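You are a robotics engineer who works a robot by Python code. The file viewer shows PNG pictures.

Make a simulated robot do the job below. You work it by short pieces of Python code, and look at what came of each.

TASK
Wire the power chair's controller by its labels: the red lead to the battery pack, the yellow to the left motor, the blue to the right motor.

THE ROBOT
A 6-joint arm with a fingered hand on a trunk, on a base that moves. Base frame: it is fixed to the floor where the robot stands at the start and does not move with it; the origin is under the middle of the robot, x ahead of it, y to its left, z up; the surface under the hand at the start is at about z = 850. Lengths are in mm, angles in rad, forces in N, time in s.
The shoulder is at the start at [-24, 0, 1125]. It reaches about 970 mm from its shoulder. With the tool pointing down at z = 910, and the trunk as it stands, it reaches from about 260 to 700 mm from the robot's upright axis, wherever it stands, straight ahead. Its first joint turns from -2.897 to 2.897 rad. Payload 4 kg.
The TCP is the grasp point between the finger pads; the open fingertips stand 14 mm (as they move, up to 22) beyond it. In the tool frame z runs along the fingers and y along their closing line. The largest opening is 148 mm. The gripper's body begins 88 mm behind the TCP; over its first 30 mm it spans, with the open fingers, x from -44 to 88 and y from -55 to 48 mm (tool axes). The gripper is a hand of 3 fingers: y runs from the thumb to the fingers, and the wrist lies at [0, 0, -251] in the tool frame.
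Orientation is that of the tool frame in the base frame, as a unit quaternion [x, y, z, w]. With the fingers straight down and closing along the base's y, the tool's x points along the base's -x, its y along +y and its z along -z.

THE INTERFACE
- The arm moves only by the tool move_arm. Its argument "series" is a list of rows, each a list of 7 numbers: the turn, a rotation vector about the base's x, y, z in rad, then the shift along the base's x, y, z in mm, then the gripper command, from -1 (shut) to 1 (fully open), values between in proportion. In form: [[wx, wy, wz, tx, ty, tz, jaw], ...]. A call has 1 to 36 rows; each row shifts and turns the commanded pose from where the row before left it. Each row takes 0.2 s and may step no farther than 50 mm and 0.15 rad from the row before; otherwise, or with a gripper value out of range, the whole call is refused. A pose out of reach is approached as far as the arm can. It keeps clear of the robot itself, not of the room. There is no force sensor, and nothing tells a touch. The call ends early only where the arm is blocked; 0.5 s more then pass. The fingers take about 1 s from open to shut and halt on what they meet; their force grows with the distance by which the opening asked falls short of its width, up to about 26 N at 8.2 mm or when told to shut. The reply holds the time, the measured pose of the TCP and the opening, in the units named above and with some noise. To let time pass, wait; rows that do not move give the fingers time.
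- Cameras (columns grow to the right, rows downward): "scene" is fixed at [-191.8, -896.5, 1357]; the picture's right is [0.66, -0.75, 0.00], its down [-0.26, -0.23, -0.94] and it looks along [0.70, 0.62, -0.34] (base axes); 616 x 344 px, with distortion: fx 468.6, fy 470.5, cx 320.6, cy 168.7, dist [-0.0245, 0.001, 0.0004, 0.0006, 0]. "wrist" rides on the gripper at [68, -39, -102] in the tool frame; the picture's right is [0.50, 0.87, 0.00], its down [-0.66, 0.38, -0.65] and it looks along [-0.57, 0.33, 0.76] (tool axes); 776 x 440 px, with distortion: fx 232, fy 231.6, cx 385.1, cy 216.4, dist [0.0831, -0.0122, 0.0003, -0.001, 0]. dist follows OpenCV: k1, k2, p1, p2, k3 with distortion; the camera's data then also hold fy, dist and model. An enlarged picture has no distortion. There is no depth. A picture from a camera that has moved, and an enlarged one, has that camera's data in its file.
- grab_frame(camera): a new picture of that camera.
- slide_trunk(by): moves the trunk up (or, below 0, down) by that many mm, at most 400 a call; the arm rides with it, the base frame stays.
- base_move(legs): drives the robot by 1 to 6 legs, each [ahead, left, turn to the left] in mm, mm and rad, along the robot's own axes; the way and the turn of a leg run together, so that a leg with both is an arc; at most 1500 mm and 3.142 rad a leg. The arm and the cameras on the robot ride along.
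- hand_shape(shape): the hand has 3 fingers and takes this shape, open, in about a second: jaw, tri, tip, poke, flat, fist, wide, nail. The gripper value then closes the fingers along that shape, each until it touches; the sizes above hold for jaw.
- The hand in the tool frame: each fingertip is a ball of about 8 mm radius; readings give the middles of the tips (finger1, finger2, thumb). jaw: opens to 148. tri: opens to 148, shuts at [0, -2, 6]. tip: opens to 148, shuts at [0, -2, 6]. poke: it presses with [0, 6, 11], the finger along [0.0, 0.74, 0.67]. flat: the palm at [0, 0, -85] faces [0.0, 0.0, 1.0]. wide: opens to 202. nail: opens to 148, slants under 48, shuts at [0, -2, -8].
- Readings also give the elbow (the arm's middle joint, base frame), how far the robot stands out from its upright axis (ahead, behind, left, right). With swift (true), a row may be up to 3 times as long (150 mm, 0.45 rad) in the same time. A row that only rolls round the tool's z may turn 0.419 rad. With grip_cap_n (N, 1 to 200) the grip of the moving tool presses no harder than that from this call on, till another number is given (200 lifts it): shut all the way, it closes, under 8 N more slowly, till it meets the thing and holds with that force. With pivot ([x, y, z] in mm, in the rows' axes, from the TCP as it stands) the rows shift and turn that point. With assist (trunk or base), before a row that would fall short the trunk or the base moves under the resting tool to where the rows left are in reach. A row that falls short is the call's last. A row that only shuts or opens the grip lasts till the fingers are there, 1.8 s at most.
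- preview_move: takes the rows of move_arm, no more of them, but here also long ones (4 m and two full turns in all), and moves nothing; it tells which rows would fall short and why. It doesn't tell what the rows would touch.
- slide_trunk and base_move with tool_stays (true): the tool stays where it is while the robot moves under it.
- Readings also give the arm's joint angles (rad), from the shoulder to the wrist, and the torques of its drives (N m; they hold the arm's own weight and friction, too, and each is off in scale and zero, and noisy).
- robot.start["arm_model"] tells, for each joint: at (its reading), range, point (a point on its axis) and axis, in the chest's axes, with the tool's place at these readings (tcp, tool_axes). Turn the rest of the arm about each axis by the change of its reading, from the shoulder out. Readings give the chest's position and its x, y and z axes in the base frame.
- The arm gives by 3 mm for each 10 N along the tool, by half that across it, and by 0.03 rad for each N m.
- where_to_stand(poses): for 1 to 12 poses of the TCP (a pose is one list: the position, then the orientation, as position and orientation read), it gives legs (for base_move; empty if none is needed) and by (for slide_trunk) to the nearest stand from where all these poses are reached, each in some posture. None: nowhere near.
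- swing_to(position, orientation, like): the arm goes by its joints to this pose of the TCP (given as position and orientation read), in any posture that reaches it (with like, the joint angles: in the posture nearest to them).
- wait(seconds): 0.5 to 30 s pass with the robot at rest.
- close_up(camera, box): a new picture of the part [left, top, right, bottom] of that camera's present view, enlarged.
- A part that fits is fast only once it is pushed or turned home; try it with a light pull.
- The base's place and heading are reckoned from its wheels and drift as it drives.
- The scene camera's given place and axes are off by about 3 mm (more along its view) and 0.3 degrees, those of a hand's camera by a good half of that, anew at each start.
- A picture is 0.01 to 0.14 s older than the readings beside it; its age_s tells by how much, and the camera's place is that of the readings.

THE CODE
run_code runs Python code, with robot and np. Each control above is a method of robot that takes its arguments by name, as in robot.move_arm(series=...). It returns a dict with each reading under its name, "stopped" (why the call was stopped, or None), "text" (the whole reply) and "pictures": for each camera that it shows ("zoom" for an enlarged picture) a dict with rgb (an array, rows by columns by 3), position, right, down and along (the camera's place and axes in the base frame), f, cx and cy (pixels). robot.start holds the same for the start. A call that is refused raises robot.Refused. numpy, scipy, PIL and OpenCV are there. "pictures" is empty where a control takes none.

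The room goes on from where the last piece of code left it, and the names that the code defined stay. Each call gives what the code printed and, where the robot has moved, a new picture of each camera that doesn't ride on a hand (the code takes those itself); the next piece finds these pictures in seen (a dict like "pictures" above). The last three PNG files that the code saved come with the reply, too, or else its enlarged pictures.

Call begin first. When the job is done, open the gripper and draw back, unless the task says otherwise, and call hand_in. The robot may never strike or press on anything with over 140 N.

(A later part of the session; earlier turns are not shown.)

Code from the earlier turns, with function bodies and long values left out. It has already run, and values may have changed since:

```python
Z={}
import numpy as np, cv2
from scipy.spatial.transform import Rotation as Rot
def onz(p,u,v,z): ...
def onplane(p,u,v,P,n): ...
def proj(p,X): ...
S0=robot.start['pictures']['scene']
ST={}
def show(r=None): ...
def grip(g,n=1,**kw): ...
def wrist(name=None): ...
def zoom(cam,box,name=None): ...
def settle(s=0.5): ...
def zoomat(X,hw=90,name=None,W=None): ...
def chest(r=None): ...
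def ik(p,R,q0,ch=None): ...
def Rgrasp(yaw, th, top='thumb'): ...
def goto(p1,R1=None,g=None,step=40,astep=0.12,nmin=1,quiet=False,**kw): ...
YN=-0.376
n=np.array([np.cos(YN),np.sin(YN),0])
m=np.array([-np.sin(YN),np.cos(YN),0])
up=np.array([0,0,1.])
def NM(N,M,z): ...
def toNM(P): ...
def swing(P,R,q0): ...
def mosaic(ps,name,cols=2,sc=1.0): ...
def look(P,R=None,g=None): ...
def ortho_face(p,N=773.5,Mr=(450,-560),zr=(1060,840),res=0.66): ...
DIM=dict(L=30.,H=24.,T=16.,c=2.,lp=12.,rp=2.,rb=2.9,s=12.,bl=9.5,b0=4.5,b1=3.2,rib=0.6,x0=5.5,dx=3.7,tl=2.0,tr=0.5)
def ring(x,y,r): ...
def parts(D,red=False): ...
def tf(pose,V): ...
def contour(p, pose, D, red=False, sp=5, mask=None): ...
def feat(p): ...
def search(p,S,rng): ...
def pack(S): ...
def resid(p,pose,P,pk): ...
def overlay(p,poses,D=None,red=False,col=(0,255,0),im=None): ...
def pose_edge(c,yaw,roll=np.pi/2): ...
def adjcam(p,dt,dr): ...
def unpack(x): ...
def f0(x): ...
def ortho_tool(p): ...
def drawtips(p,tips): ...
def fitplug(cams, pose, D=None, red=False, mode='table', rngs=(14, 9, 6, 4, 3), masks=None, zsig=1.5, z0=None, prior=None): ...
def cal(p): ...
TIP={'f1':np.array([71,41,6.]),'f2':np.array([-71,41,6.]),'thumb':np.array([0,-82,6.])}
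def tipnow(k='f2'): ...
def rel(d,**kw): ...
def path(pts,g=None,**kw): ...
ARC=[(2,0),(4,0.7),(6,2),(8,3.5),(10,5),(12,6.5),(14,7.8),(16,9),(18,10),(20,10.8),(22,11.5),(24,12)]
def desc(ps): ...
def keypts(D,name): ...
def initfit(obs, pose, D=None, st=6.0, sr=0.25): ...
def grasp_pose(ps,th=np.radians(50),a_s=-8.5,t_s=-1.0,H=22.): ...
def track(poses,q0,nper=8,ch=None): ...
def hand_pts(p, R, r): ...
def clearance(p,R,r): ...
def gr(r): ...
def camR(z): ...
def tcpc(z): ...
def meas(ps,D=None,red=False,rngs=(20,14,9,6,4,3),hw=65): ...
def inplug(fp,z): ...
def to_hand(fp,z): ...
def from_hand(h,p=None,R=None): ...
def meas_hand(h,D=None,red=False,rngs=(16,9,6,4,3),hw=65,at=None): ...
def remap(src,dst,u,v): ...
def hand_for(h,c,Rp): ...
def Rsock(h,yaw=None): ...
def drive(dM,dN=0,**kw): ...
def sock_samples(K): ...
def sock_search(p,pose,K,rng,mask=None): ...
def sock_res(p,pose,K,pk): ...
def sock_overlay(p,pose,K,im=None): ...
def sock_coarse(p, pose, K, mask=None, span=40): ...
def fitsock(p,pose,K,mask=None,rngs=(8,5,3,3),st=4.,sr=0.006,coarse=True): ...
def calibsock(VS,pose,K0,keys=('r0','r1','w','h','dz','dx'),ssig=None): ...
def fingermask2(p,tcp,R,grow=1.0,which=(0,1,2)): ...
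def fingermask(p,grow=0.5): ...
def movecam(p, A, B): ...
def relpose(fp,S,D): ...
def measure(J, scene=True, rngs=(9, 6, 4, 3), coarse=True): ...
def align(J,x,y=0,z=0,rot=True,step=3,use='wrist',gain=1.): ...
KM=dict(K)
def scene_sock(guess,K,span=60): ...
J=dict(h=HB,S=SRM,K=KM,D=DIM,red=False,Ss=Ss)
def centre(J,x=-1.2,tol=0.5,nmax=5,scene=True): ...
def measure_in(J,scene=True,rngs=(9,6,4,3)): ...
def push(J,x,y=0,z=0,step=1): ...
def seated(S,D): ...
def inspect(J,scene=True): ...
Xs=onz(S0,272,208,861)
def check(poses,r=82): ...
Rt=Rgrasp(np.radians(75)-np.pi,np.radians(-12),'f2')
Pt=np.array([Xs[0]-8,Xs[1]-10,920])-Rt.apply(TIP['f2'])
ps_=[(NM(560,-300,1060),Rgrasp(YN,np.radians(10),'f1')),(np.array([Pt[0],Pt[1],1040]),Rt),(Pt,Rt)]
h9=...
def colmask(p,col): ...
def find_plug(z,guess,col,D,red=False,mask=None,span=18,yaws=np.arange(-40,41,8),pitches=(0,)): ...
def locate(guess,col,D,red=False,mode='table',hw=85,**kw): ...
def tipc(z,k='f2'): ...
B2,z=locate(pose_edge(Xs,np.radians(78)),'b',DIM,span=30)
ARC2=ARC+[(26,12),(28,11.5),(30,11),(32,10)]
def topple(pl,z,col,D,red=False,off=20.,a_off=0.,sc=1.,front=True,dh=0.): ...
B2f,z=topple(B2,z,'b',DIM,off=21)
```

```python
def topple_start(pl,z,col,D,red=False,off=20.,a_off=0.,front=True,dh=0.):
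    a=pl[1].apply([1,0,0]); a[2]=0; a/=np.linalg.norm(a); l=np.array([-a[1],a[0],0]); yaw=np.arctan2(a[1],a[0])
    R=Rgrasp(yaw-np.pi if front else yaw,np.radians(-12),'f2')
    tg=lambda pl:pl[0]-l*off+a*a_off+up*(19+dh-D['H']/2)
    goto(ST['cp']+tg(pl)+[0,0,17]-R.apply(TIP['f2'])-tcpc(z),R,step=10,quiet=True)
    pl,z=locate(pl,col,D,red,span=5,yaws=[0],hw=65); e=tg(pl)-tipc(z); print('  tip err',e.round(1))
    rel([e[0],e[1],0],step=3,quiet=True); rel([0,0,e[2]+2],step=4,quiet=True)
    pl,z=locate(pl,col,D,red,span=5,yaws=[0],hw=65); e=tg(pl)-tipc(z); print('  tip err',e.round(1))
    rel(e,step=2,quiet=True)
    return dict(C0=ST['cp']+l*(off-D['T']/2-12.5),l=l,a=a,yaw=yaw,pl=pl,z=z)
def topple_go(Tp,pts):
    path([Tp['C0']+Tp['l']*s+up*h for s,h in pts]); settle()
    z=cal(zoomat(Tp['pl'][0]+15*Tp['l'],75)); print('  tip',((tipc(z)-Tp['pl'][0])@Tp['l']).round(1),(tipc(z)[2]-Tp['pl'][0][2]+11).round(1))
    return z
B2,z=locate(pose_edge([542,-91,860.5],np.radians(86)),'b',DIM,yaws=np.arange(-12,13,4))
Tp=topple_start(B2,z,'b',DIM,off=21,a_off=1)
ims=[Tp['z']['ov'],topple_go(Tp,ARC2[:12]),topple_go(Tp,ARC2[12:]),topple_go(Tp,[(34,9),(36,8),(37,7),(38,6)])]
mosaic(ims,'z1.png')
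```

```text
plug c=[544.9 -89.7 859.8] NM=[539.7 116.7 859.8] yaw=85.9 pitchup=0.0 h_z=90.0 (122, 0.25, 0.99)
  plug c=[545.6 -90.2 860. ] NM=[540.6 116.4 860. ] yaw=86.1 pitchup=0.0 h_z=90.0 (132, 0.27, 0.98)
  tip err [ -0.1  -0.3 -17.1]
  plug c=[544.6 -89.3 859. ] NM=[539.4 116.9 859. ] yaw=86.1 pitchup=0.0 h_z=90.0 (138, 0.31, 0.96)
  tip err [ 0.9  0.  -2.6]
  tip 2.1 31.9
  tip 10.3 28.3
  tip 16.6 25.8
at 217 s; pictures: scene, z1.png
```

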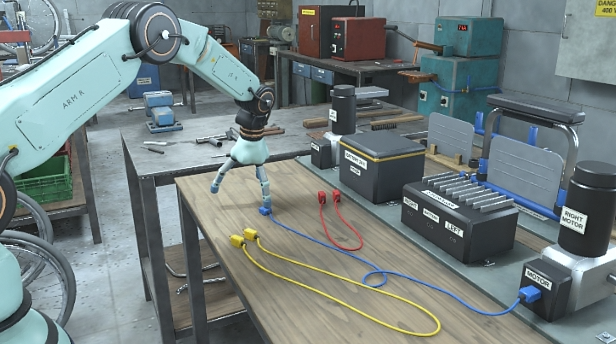

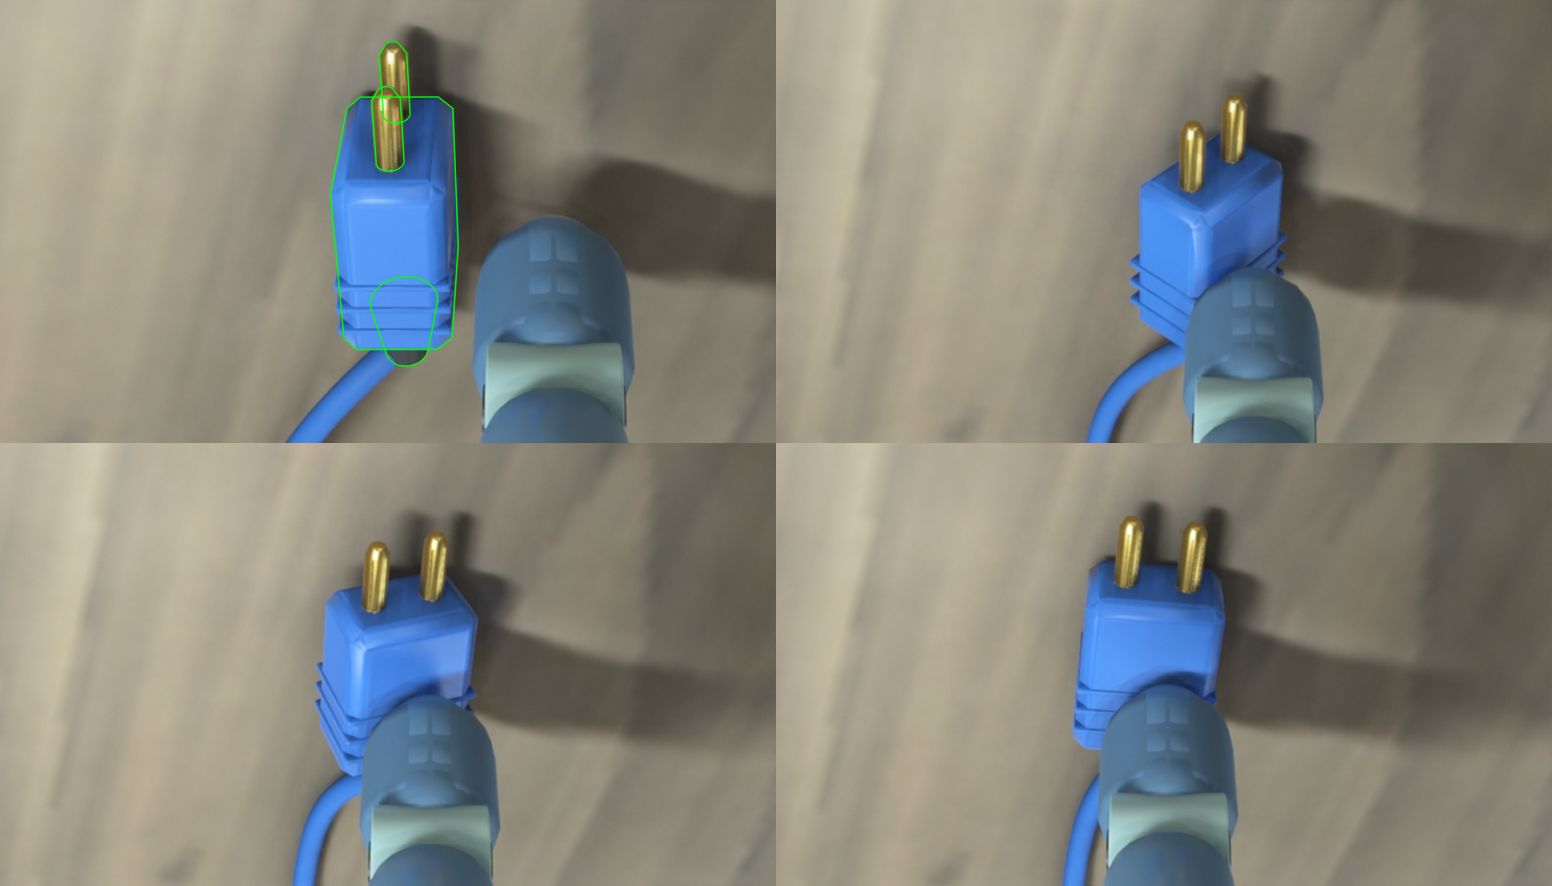

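```python
settle(2)
ims=[topple_go(Tp,[(38,7),(38,8),(38,9),(38,10)]),topple_go(Tp,[(38,12),(38,15),(38,19),(38,24),(38,28)])]
settle(2); ims.append(zoomat(Tp['pl'][0]+15*Tp['l'],75)); c=proj(S0,Tp['pl'][0])[0]
ims.append(zoom('scene',[c[0]-60,c[1]-30,c[0]+90,c[1]+55])); mosaic(ims,'z1.png')
```

```text
tip 18.1 29.4
  tip 16.4 47.9
at 225 s; pictures: scene, z1.png
```

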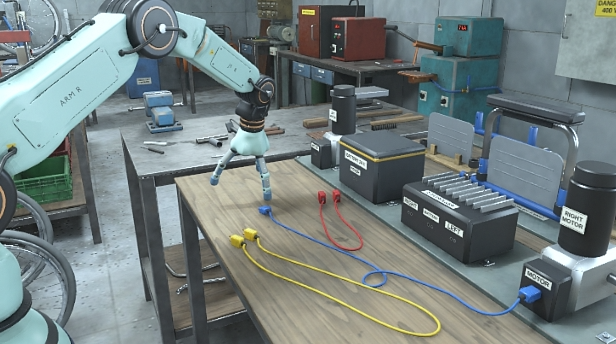

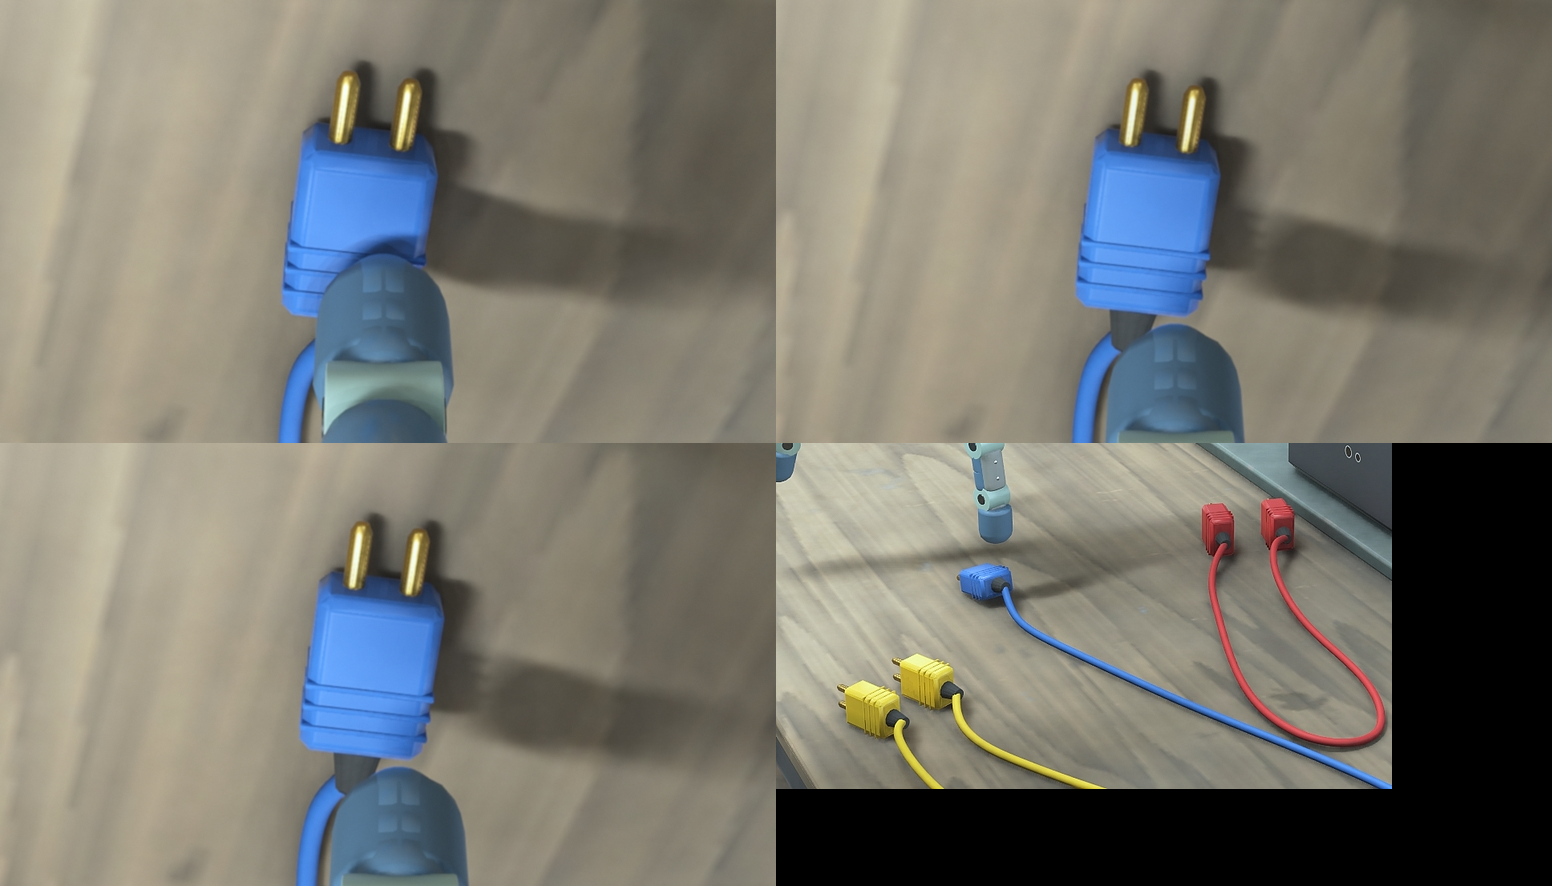

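```python
CT=np.array([-1.3,0,0.])+1.8*np.array([0,-0.76,-0.66]); CAMT=np.array([68,-39,-102])-1.3*np.array([.5,.866,0])+1.8*np.array([.866,-.5,0])
def flat_guess(Tp,D): return (np.array([*(Tp['pl'][0]+Tp['l']*(D['H']+D['T'])/2)[:2],860.]),Rot.from_euler('z',Tp['yaw']))
B2f,z=locate(flat_guess(Tp,DIM),'b',DIM,mode='free',pitches=(0,12),yaws=np.arange(-24,25,8))
def pregrasp(pl,col,D,red=False,th=50):
    Pg,Rg=grasp_pose(pl,np.radians(th),a_s=-7.5,H=D['H'])
    Rg=level(pl,Rg)
    ps_=[(ST['cp']+[0,0,60],ST['cR']),(Pg+[0,0,100],Rg),(Pg+[0,0,30],Rg)]
    if not check(ps_,40): return None,None
    r=(D['H']/2+8)/0.866
    goto(*ps_[0],quiet=True); goto(*ps_[1],g=gr(r+11),quiet=True); goto(*ps_[2],step=15,quiet=True)
    return locate(pl,col,D,red,mode='free',span=8,yaws=[-4,0,4],hw=65)
def level(pl,Rg): return Rg
B2f,z2=pregrasp(B2f,'b',DIM)
mosaic([z['ov'],z2['ov']],'z1.png')
```

```text
plug c=[525.  -84.6 860.3] NM=[519.4 114.  860.3] yaw=77.7 pitchup=-11.5 h_z=-0.3 (177, 0.15, 0.99)
ik err 0.0 min|J6| 0.87 J5 0.2 0.91 J7 -1.04 0.7 max step 0.29 end [ 0.09  0.79  0.    1.45  0.91  0.91 -1.04]
clear (27.0, 10, 7)
  plug c=[524.8 -83.7 860.6] NM=[518.9 114.9 860.6] yaw=78.0 pitchup=-11.5 h_z=0.4 (198, 0.22, 0.98)
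at 230 s; pictures: scene, z1.png
```

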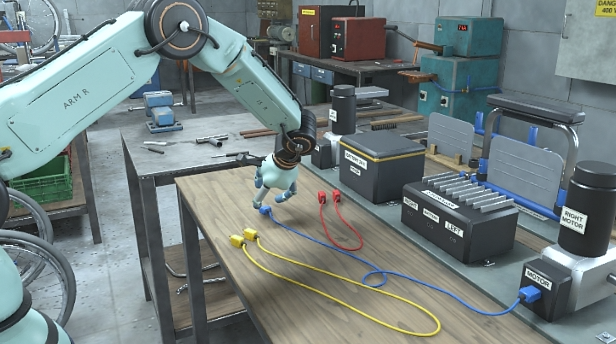

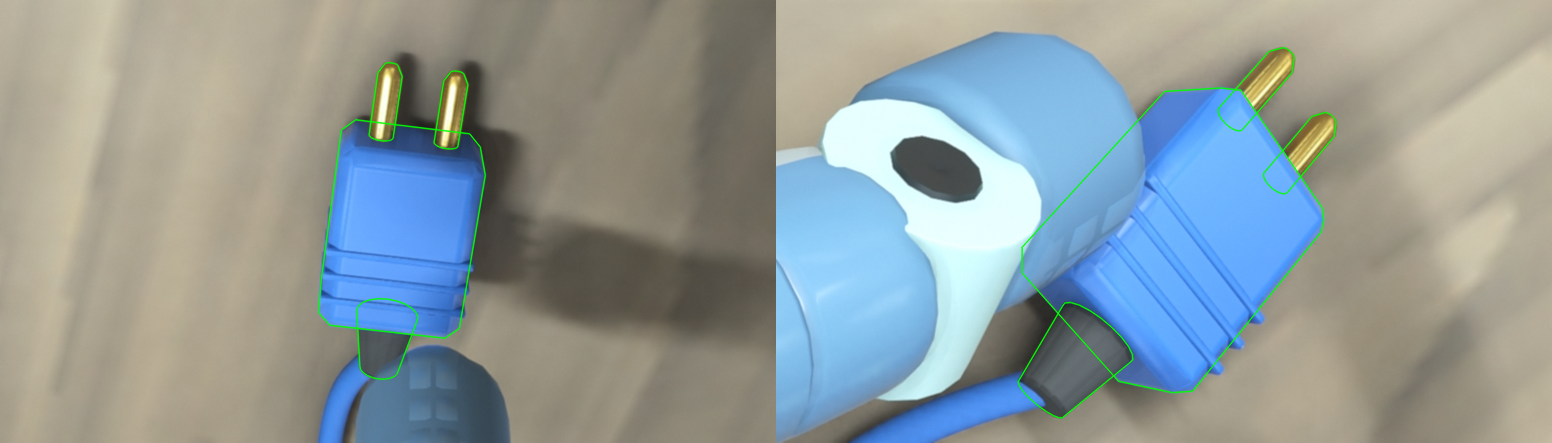

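```python
def descend(pl,z,D,red=False,th=50,a_s=-7.5,t_s=-1):
    r=(D['H']/2+8)/0.866; G=lambda pl:grasp_pose(pl,np.radians(th),a_s,t_s,D['H'])
    Pg,Rg=G(pl); goto(ST['cp']+Pg+[0,0,12]-tcpc(z),Rg,step=6,quiet=True)
    pl,z=meas(pl,D,red); Pg,Rg=G(pl); e=Pg-tcpc(z); print('  err',e.round(1))
    rel([e[0],e[1],0],g=gr(r+7),step=3,quiet=True); rel([0,0,e[2]+2.5],step=4,quiet=True)
    pl,z=meas(pl,D,red); Pg,Rg=G(pl); e=Pg-tcpc(z); print('  err',e.round(1))
    rel(e*[.8,.8,.9],step=2,quiet=True)
    pl,z=meas(pl,D,red); inplug(pl,z); print('  err',(G(pl)[0]-tcpc(z)).round(1))
    return pl,z
def shut_lift(pl,D,red=False):
    grip(-1,1); grip(-1,2)
    pl,z2=meas(pl,D,red,rngs=(22,14,9,6,4,3)); inplug(pl,z2)
    h=to_hand(pl,z2); rel([0,0,15],step=5,quiet=True); rel([0,0,25],step=8,quiet=True); settle(1.0)
    return h,z2
def refit_hand(h,D,red=False):
    z=cal(zoomat(from_hand(h)[0],75)); z['mask']=fingermask(z); pl=from_hand(h,tcpc(z),z['R']); best=[]
    hl=pl[1].apply([0,1,0]); hl*=np.sign(hl@np.cross([0,0,1.],pl[1].apply([1,0,0]))); piv=pl[0]+pl[1].apply([-9,0,0])
    for dp in(0,5,10,15,20,25):
        for dz in(0,-2.5):
            Rr=Rot.from_rotvec(hl*np.radians(dp)); g=(piv+Rr.apply(pl[0]-piv)+[0,0,dz],Rr*pl[1])
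            try: fp,q_=fitplug([z],g,D,red,mode='free',masks=[z['mask']],rngs=(14,8,4,3),prior=3)
            except Exception as ex: continue
            best.append((q_[0]*q_[2],q_,fp))
    best.sort(key=lambda b:-b[0]); _,q_,fp=best[0]; print([round(b[0]) for b in best]); print('  plug',desc(fp),q_); inplug(fp,z)
    z['ov']=overlay(z,[fp],D,red); return to_hand(fp,z),fp,z
B2f,z=descend(B2f,z2,DIM)
HB,zg=shut_lift(B2f,DIM)
HB,fp,zh=refit_hand(HB,DIM); show()
mosaic([z['ov'],zg['ov'],zh['ov'],zh],'z1.png')
```

```text
plug c=[525.3 -84.  860.5] NM=[519.4 114.8 860.5] yaw=77.9 pitchup=-11.4 h_z=0.1 (235, 0.24, 1.0)
  err [  0.4   0.2 -11.5]
  plug c=[524.9 -83.2 860.9] NM=[518.8 115.3 860.9] yaw=77.9 pitchup=-11.5 h_z=0.2 (237, 0.31, 1.0)
  err [ 0.6  0.  -2.4]
  plug c=[524.8 -84.2 860.8] NM=[519.  114.4 860.8] yaw=78.0 pitchup=-11.5 h_z=0.2 (233, 0.28, 1.0)
  tips in plug frame: top [17.6  0.1 30.4] right [-10.3 -24.1  -2.7] left [-10.   25.9  -3. ] theta 50.0
  err [ 0.5 -0.2 -1.4]
  plug c=[525.1 -84.3 860.8] NM=[519.4 114.5 860.8] yaw=78.5 pitchup=-13.2 h_z=-0.1 (119, 0.36, 0.96)
  tips in plug frame: top [ 2.6  0.5 14.7] right [ -6.7 -16.1   3.7] left [-6.9 16.5  2. ] theta 51.8
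[100, 100, 100, 100, 67, 43, 42, 39, 37, 34, 31, 27]
  plug c=[524.9 -86.7 898.4] NM=[520.1 112.1 898.4] yaw=78.1 pitchup=-26.1 h_z=1.2 (101, 0.27, 0.99)
  tips in plug frame: top [-3.5 -0.2 13.5] right [ -5.7 -15.5   4.1] left [-5.8 14.8  4. ] theta 64.9
t 241.5 pos [522.1, -85.9, 912.1] q [0.559, 0.76, 0.302, -0.138] w 17.2 stop None
  tips [[0.4, 1.1, 2.8], [-15.5, 9.5, 4.9], [-0.3, -16.7, 4.6]] J [0.096, 0.778, 0.0, 1.442, 0.901, 0.939, -1.011] base [-70.8, -182.4, -0.0] trunk [-275.0, 42.0]
at 242 s; pictures: scene, z1.png
```

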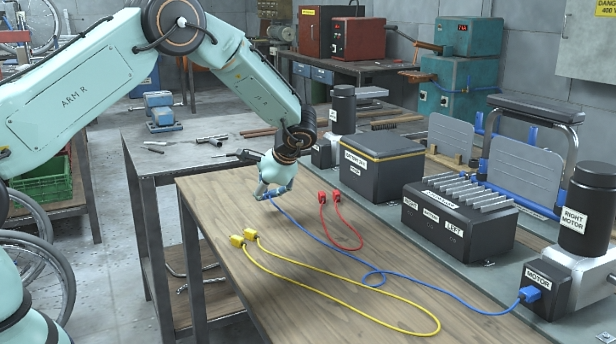

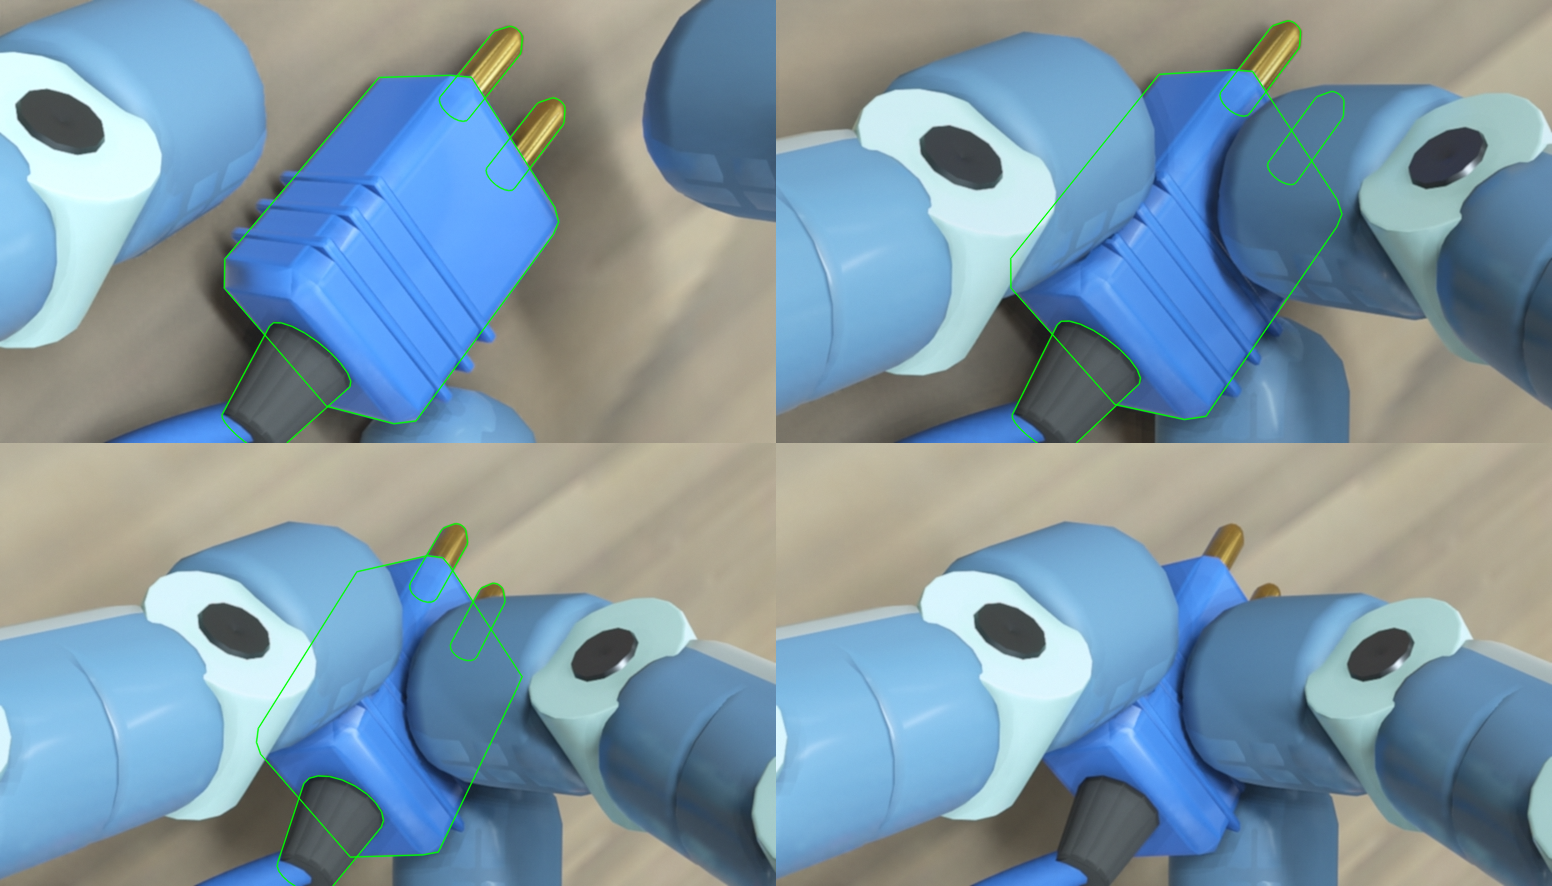

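```python
c0,C0_=chest()
for dM in (150,200,250,300):
    P,R=hand_for(HB,NM(755,-145,904),Rsock(HB))
    print(dM,ik(P,R,[0.8,0.9,0,1.5,2.3,0.7,-1.5],(c0+m*dM,C0_)))
print(ST['r']['stands out'])
```

```text
150 (array([ 0.523,  0.884,  0.   ,  1.581,  2.862,  0.593, -1.87 ]), 0.5834907681302659)
200 (array([ 0.608,  0.907,  0.   ,  1.537,  2.714,  0.593, -1.77 ]), 2.682068553890949e-13)
250 (array([ 0.692,  0.94 ,  0.   ,  1.473,  2.557,  0.592, -1.657]), 9.830769863564597e-12)
300 (array([ 0.771,  0.982,  0.   ,  1.387,  2.396,  0.591, -1.533]), 2.8490981594345327e-13)
[644.0, 278.0, 357.0, 260.0]
at 242 s; pictures: none, as the robot has not moved
```

```python
for n_,uv,z_ in [('steel corner',(135,177),850),('wheel',(45,250),300),('wheel2',(62,300),100)]: print(n_,toNM(onz(S0,*uv,z_)))
P1,R1=hand_for(HB,NM(540,-40,990),Rot.from_euler('z',0.7)*Rot.from_euler('y',0.35))
P2,R2=hand_for(HB,NM(620,-330,990),Rot.from_euler('z',0.0)*Rot.from_euler('y',0.2))
if check([(P1,R1),(P2,R2)],22):
    goto(P1,R1,step=20,astep=0.08,quiet=True); goto(P2,R2,step=20,astep=0.08,quiet=True)
    a=zoom('scene',[250,170,560,344])
    drive(120); drive(120); show()
    HB,fp,z=meas_hand(HB,hw=75,rngs=(9,6,4,3))
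    mosaic([a,z['ov'],wrist(),zoom('scene',[250,170,560,344])],'z1.png')
```

```text
steel corner [248.834 520.599 850.   ]
wheel [-119.498 1290.43   300.   ]
wheel2 [ -84.568 1170.719  100.   ]
ik err 0.0 min|J6| 0.68 J5 0.97 1.77 J7 -1.24 -1.03 max step 0.09 end [ 0.79  0.54  0.    1.85  1.77  0.68 -1.24]
clear (43.8, 5, 7)
drive None 2.3 [-30.3, -68.7, -0.007]
drive None 2.2 [15.4, 39.8, -0.004]
t 253.2 pos [542.0, -312.9, 1004.7] q [0.862, 0.231, 0.434, 0.122] w 17.4 stop None
  tips [[0.4, 1.1, 2.8], [-15.5, 9.5, 4.9], [-0.3, -16.7, 4.6]] J [0.787, 0.541, 0.0, 1.852, 1.778, 0.681, -1.243] base [15.4, 39.9, -0.004] trunk [-275.0, 42.0]
  plug c=[ 546.  -312.2  990.4] NM=[622.5 -89.9 990.4] yaw=-0.2 pitchup=-11.8 h_z=-0.1 (109, 0.25, 0.98) | change in hand [ 0.1  0.4 -0.4] [ 0.2 -0.5 -0.2]
at 254 s; pictures: scene, z1.png
```

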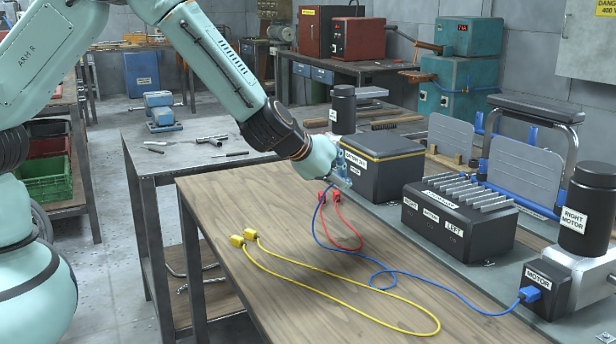

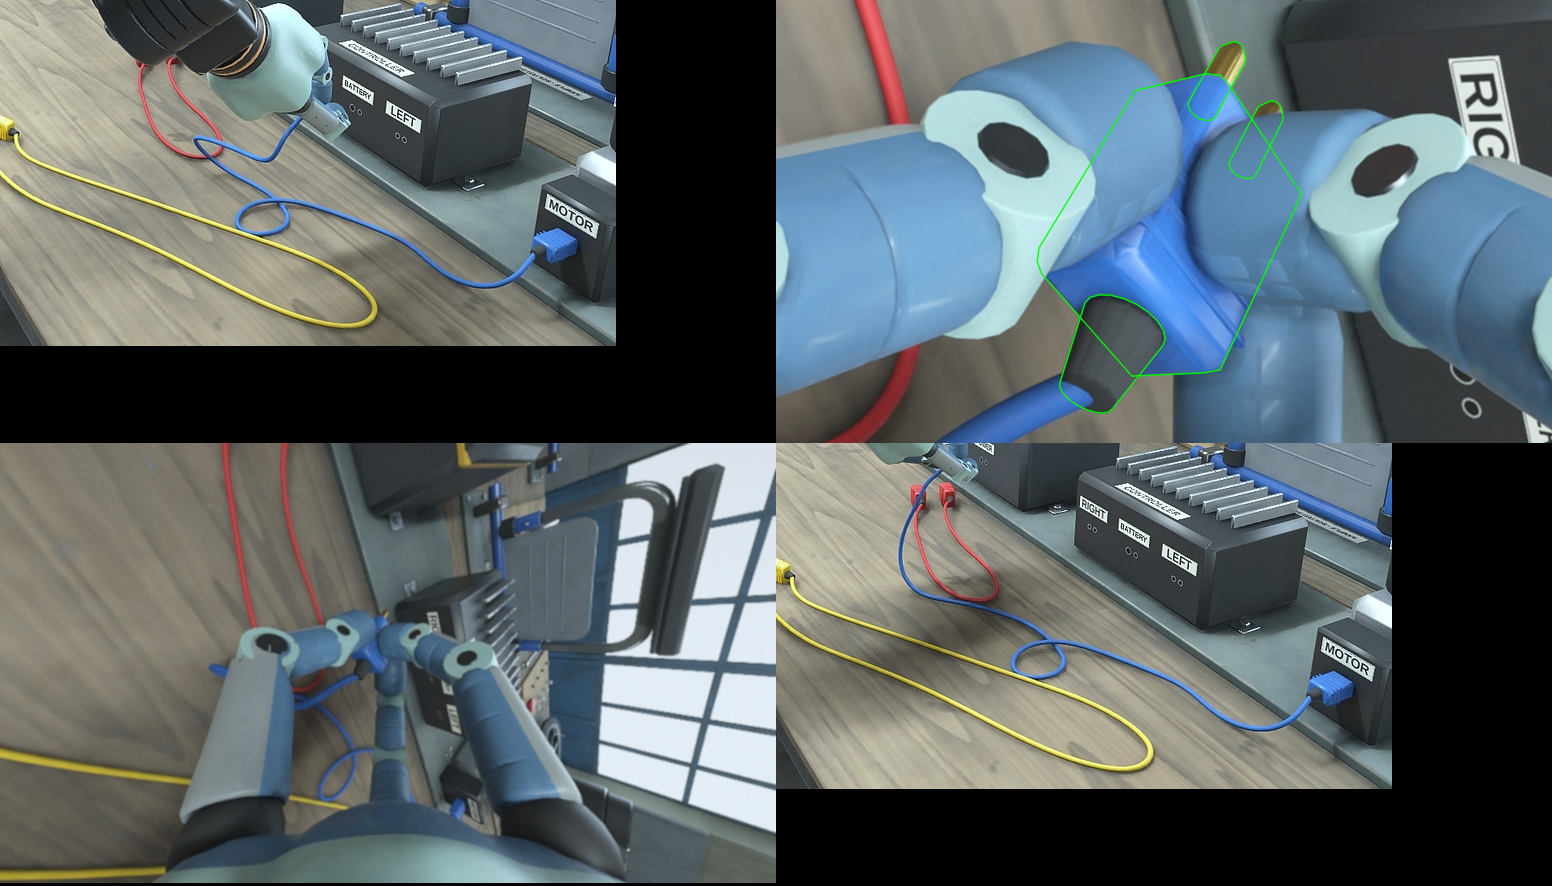

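```python
def sguess(p,u,v,N=764): return (onplane(p,u,v,NM(N,0,0),n),Rot.from_euler('z',YN))
SsR,im1=scene_sock(sguess(Z['ctrl'],104,162),KM,30)
SsL,im2=scene_sock(sguess(Z['ctrl'],352.5,315),KM,30)
mosaic([im1,im2],'z2.png')
def first_look(h,guess,K,offs=((-100,-30,45),(-75,0,10)),calib=False,keys=('r0','r1','w','h','dz','dx')):
    VS=[]; S=guess
    for dN,dM,dz in offs:
        P,R=hand_for(h,S[0]+NM(dN,dM,dz),Rsock(h))
        if not check([(P,R)],22): raise RuntimeError('path')
        goto(P,R,step=15,astep=0.08,quiet=True); settle()
        z=cal(zoomat(S[0]+[0,0,10],80)); z['mask']=fingermask(z,2.5); VS.append(z)
        if len(VS)==1:
            g=sock_coarse(z,S,K,z['mask'],110); S=(onplane(z,*proj(z,g[0])[0],S[0],n),S[1])
        S,q_=fitsock(z,S,K,z['mask'],rngs=(14,9,6,4,3),st=6); print('  socket',desc(S),q_); z['ov']=sock_overlay(z,S,K)
    mosaic([v['ov'] for v in VS],'z1.png')
    return S,VS
S,VS=first_look(HB,(NM(772,-146,904),Rot.from_euler('z',YN)),KM)
```

```text
scene sock c=[ 657.8 -414.6  901.8] NM=[ 764.1 -144.1  901.8] yaw=-21.6 pitchup=-0.1 h_z=-0.2 (56, 60, 0.09)
scene sock c=[ 606.4 -544.8  902.4] NM=[ 764.1 -284.   902.4] yaw=-21.5 pitchup=-0.1 h_z=-0.1 (56, 60, 0.09)
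ik err 0.0 min|J6| 0.68 J5 1.91 2.52 J7 -1.7 -1.33 max step 0.13 end [ 0.78  0.74  0.    1.8   2.52  0.74 -1.7 ]
clear (86.0, 0, 1)
  socket c=[ 662.5 -418.   904.6] NM=[ 769.7 -145.5  904.6] yaw=-21.7 pitchup=0.1 h_z=0.0 (56, 60, 0.1)
ik err 0.0 min|J6| 0.74 J5 2.54 2.64 J7 -1.77 -1.71 max step 0.02 end [ 0.71  0.82  0.    1.74  2.64  0.74 -1.77]
clear (56.5, 11, 7)
  socket c=[ 662.8 -417.9  905.7] NM=[ 769.9 -145.3  905.7] yaw=-21.9 pitchup=0.1 h_z=0.1 (56, 60, 0.07)
at 258 s; pictures: scene, z2.png, z1.png
```

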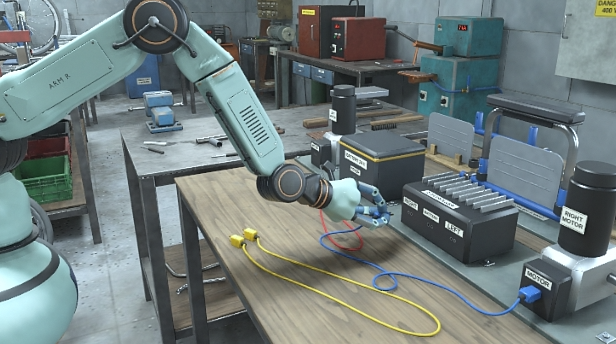

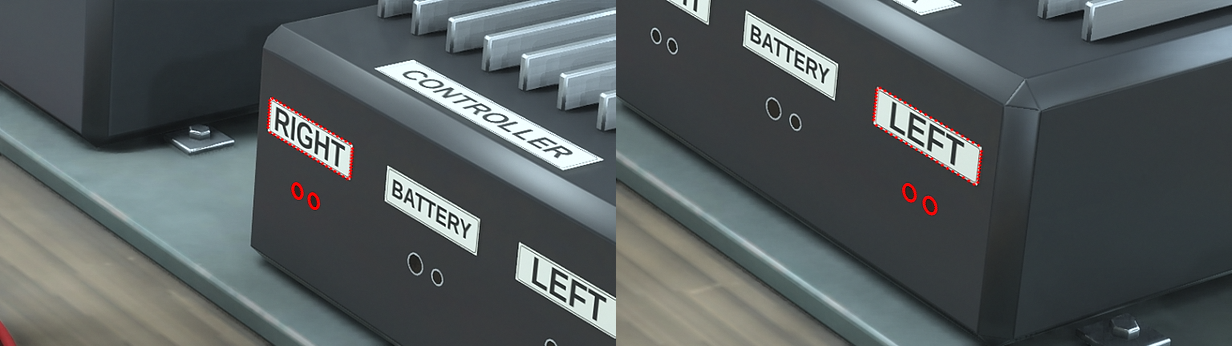

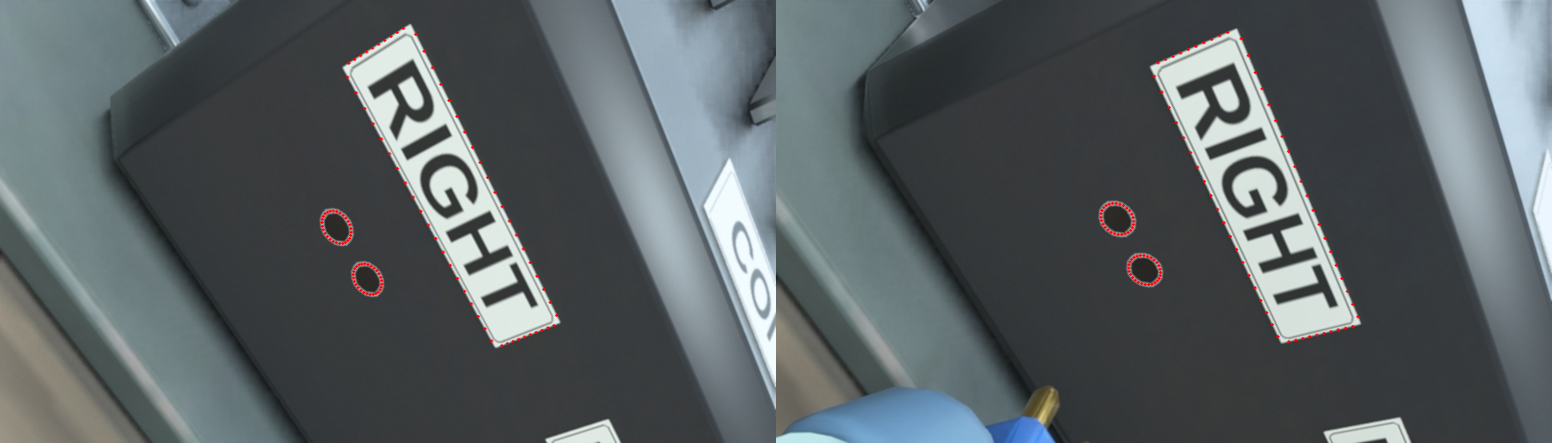

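```python
J=dict(h=HB,S=S,K=KM,D=DIM,red=False,Ss=SsR)
measure(J,scene=False)
align(J,-12,step=5); measure(J)
align(J,-3.5,use='both',step=2); measure(J)
```

```text
wrist: tip [-48.54   1.1    9.17] ang [0.1 0.6 0.6] (56, 60, 0.07) (108, 0.31, 0.98) slip [-0.1  0.   0.2] [ 0.5 -0.2  0. ]
   move [36.42 -0.75 -9.5 ] turn 0.8
wrist: tip [-13.25  -0.01   0.17] ang [-0.4  0.5 -0.2] (56, 48, 0.11) (106, 0.33, 0.97) slip [ 0.2  0.3 -0.4] [-0.3 -0.5 -0.3]
both : tip [-13.13  -0.09   0.08] ang [-0.4  0.4 -0.1] (126, 0.37, 0.94)
   move [ 9.54 -0.08 -0.3 ] turn 0.5
wrist: tip [-3.04 -0.61 -0.72] ang [-1.  -1.6  0.8] (56, 43, 0.14) (98, 0.35, 0.92) slip [-0.2 -0.1  0.8] [-0.   1.6 -1.1]
both : tip [-3.27 -0.49 -0.56] ang [-0.9 -1.3  0.6] (116, 0.45, 0.91)
at 263 s; pictures: scene, z1.png
```

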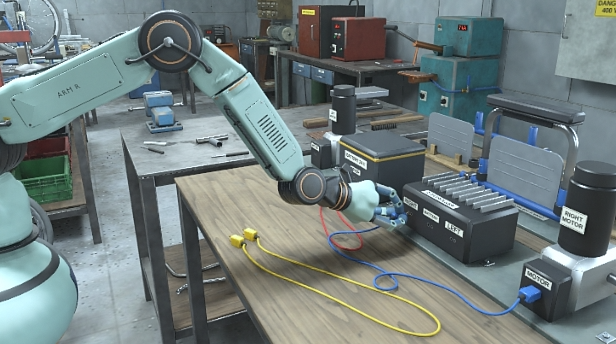

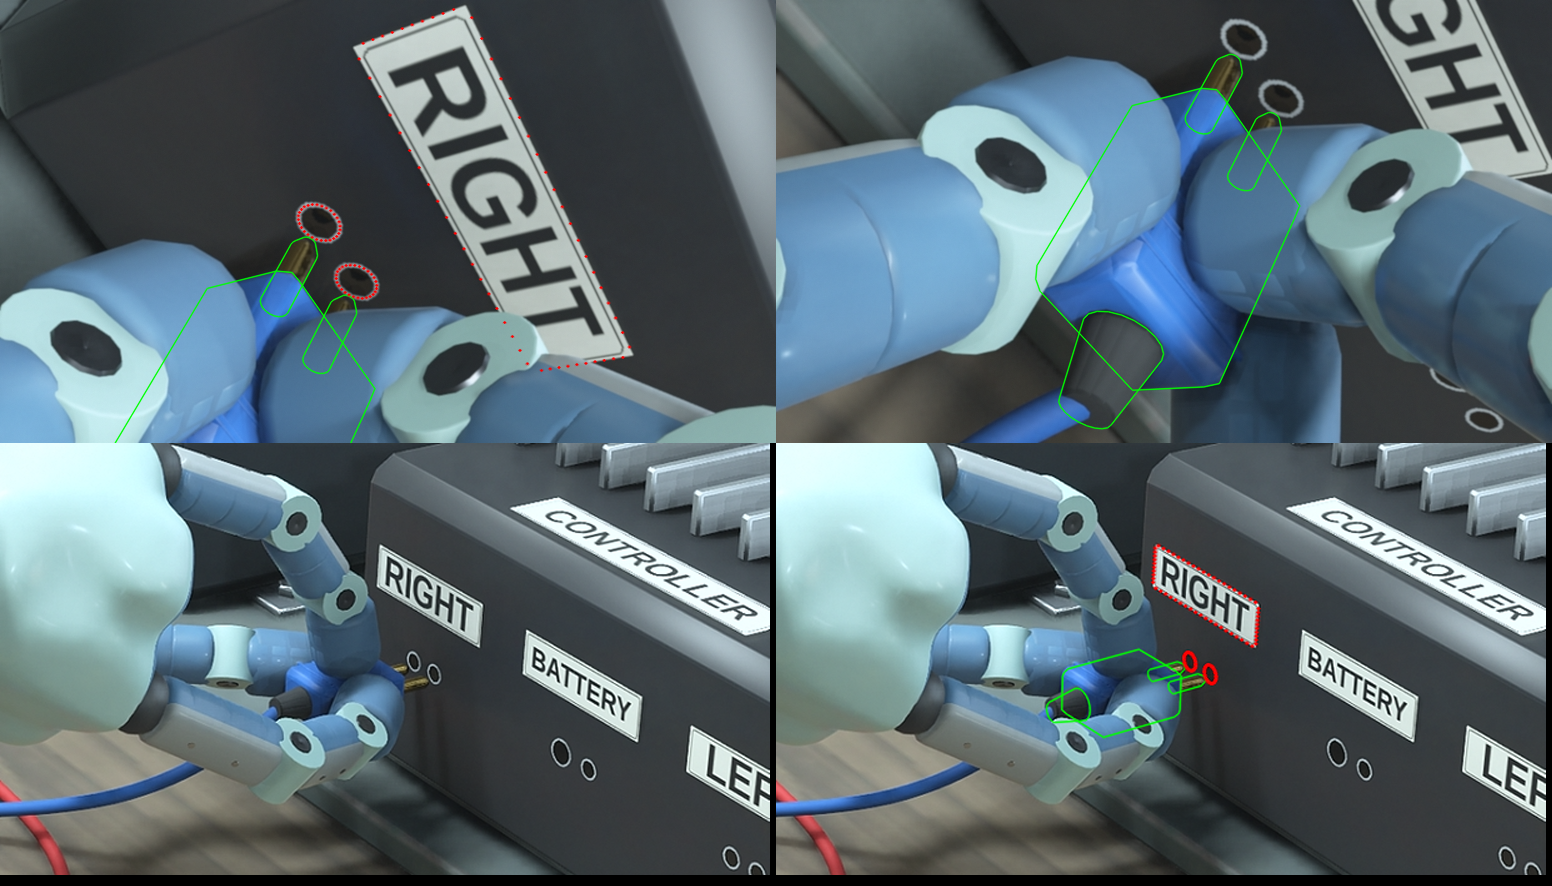

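```python
ok=centre(J); print(ok)
if ok:
    push(J,4.2); measure_in(J)
    push(J,3); measure_in(J)
```

```text
move [2.07 0.39 0.45] turn 0.0
wrist: tip [-1.42  0.55 -0.16] ang [-0.3 -0.2 -0.1] (32, 40, 0.11) (102, 0.38, 0.94) slip [ 0.2 -0.2 -0.7] [ 0.2 -1.6  1. ]
both : tip [-1.32  0.48 -0.25] ang [-0.3 -0.2 -0.1] (123, 0.41, 0.87)
   move [ 0.12 -0.38  0.2 ] turn 0.0
wrist: tip [-0.67  0.21 -0.07] ang [-0.1 -0.3 -0.1] (33, 40, 0.11) (98, 0.38, 0.96) slip [ 0.2 -0.   0.1] [0.1 0.2 0.2]
both : tip [-0.56  0.14 -0.13] ang [-0.1 -0.4 -0. ] (118, 0.43, 0.88)
True
tip [ 2.05 -0.07  0.51] ang [-0.3  0.2  0.8] (28, 38, 0.1) (76, 0.32, 0.91) slip [-0.4 -0.2 -0.3] [ 0.8 -0.1 -0.5] tcp [-30.7   0.4  14. ] tq [2.23, -17.96, -1.85, -7.5, 0.79, 1.23, 0.44]
tip [4.98 0.08 0.89] ang [-0.4  0.2  0.7] (17, 36, 0.11) (63, 0.22, 0.92) slip [ 0.2  0.3 -0. ] [-0.2 -0.  -0.1] tcp [-27.8   0.8  14.1] tq [1.97, -17.54, -1.77, -9.43, 0.81, 1.46, 0.34]
at 270 s; pictures: scene, z1.png
```

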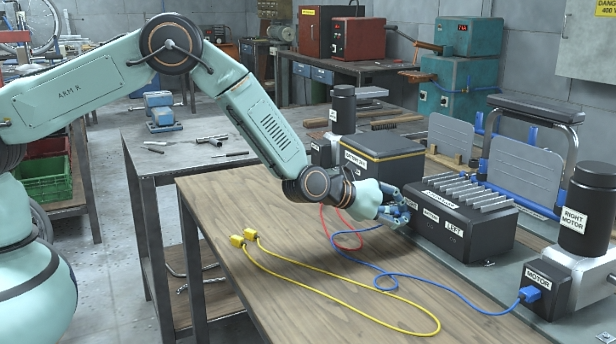

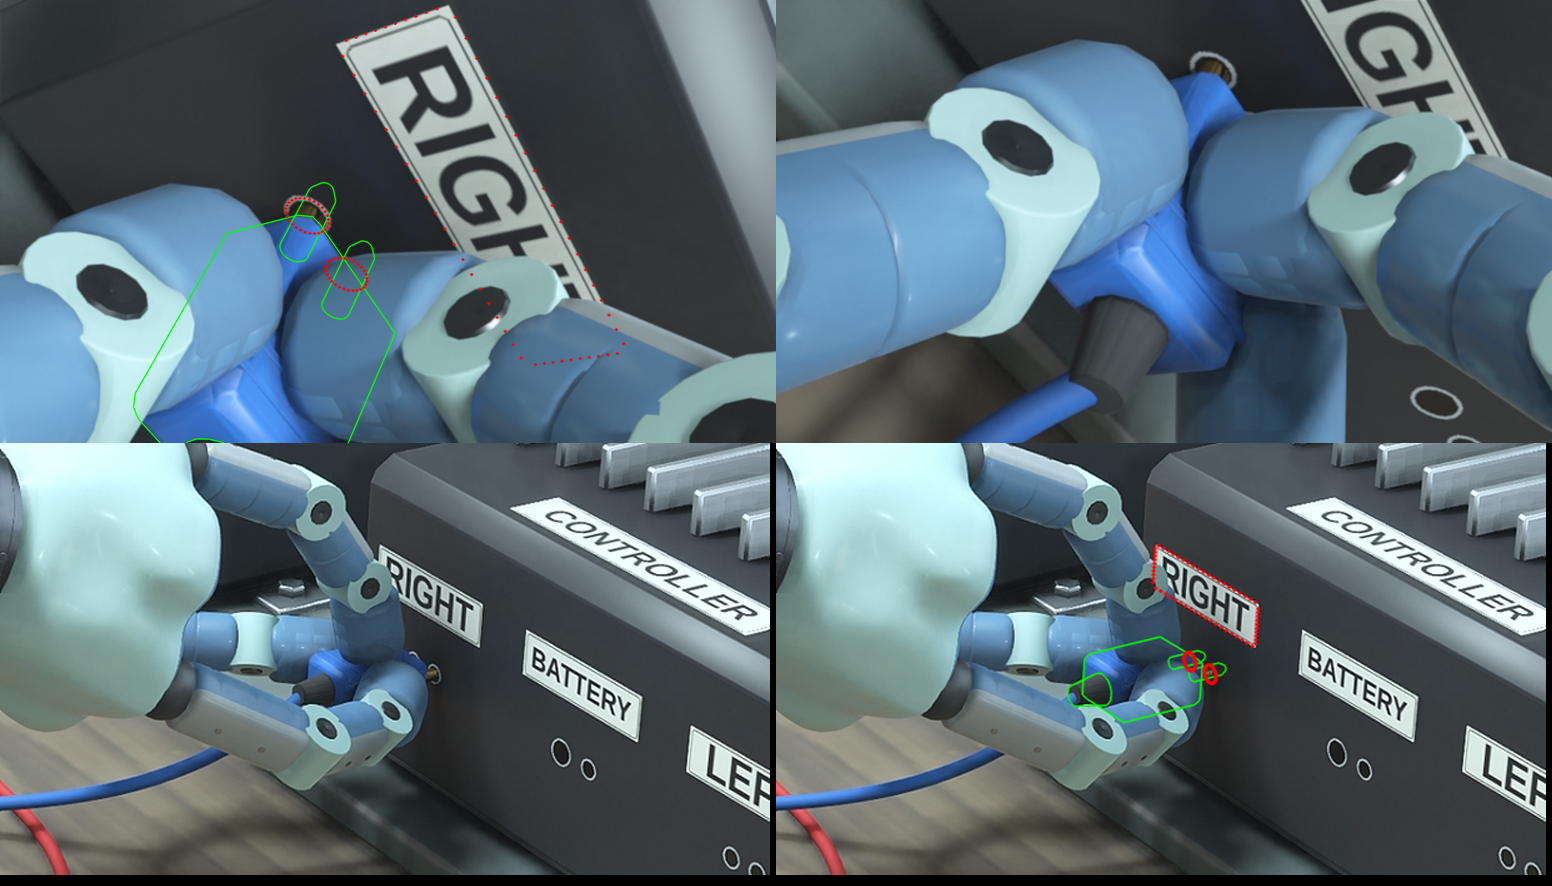

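```python
for i in range(4):
    h0=J['h']; push(J,3,0,-0.6); t,an=measure_in(J)
    if t[0]>11 or np.linalg.norm(J['h'][0]-h0[0])>1.6 or abs(an[1])>4: break
```

```text
tip [5.76 0.12 0.91] ang [-0.4  0.1  0.8] (8, 35, 0.04) (57, 0.27, 0.86) slip [-0.3 -0.1 -0.3] [ 0.1  0.1 -0.1] tcp [-26.7   0.8  14.2] tq [1.8, -18.53, -2.17, -9.64, 0.93, 1.59, 0.44]
tip [6.93 0.17 0.7 ] ang [-0.  -0.7  1. ] (6, 34, 0.07) (61, 0.28, 0.95) slip [-0.   0.  -0.1] [-0.2  0.8  0.4] tcp [-25.4   0.8  13.6] tq [1.72, -17.03, -1.77, -10.53, 0.97, 1.22, 0.36]
tip [7.65 0.23 0.62] ang [ 0.2 -1.2  1.3] (4, 33, 0.07) (60, 0.31, 0.95) slip [ 0.2 -0.  -0. ] [0.1 0.6 0.1] tcp [-24.7   0.6  13.2] tq [2.14, -17.27, -1.69, -10.81, 1.18, 0.97, 0.43]
tip [11.6   0.41  0.62] ang [ 0.2 -0.9  1.1] (0, 31, 0.05) (58, 0.17, 0.93) slip [ 0.1 -0.3  0.3] [ 0.3 -0.5 -0.2] tcp [-21.1   0.6  13.4] tq [1.13, -16.88, -2.37, -9.98, 0.83, 0.78, 0.45]
at 277 s; pictures: scene, z1.png
```

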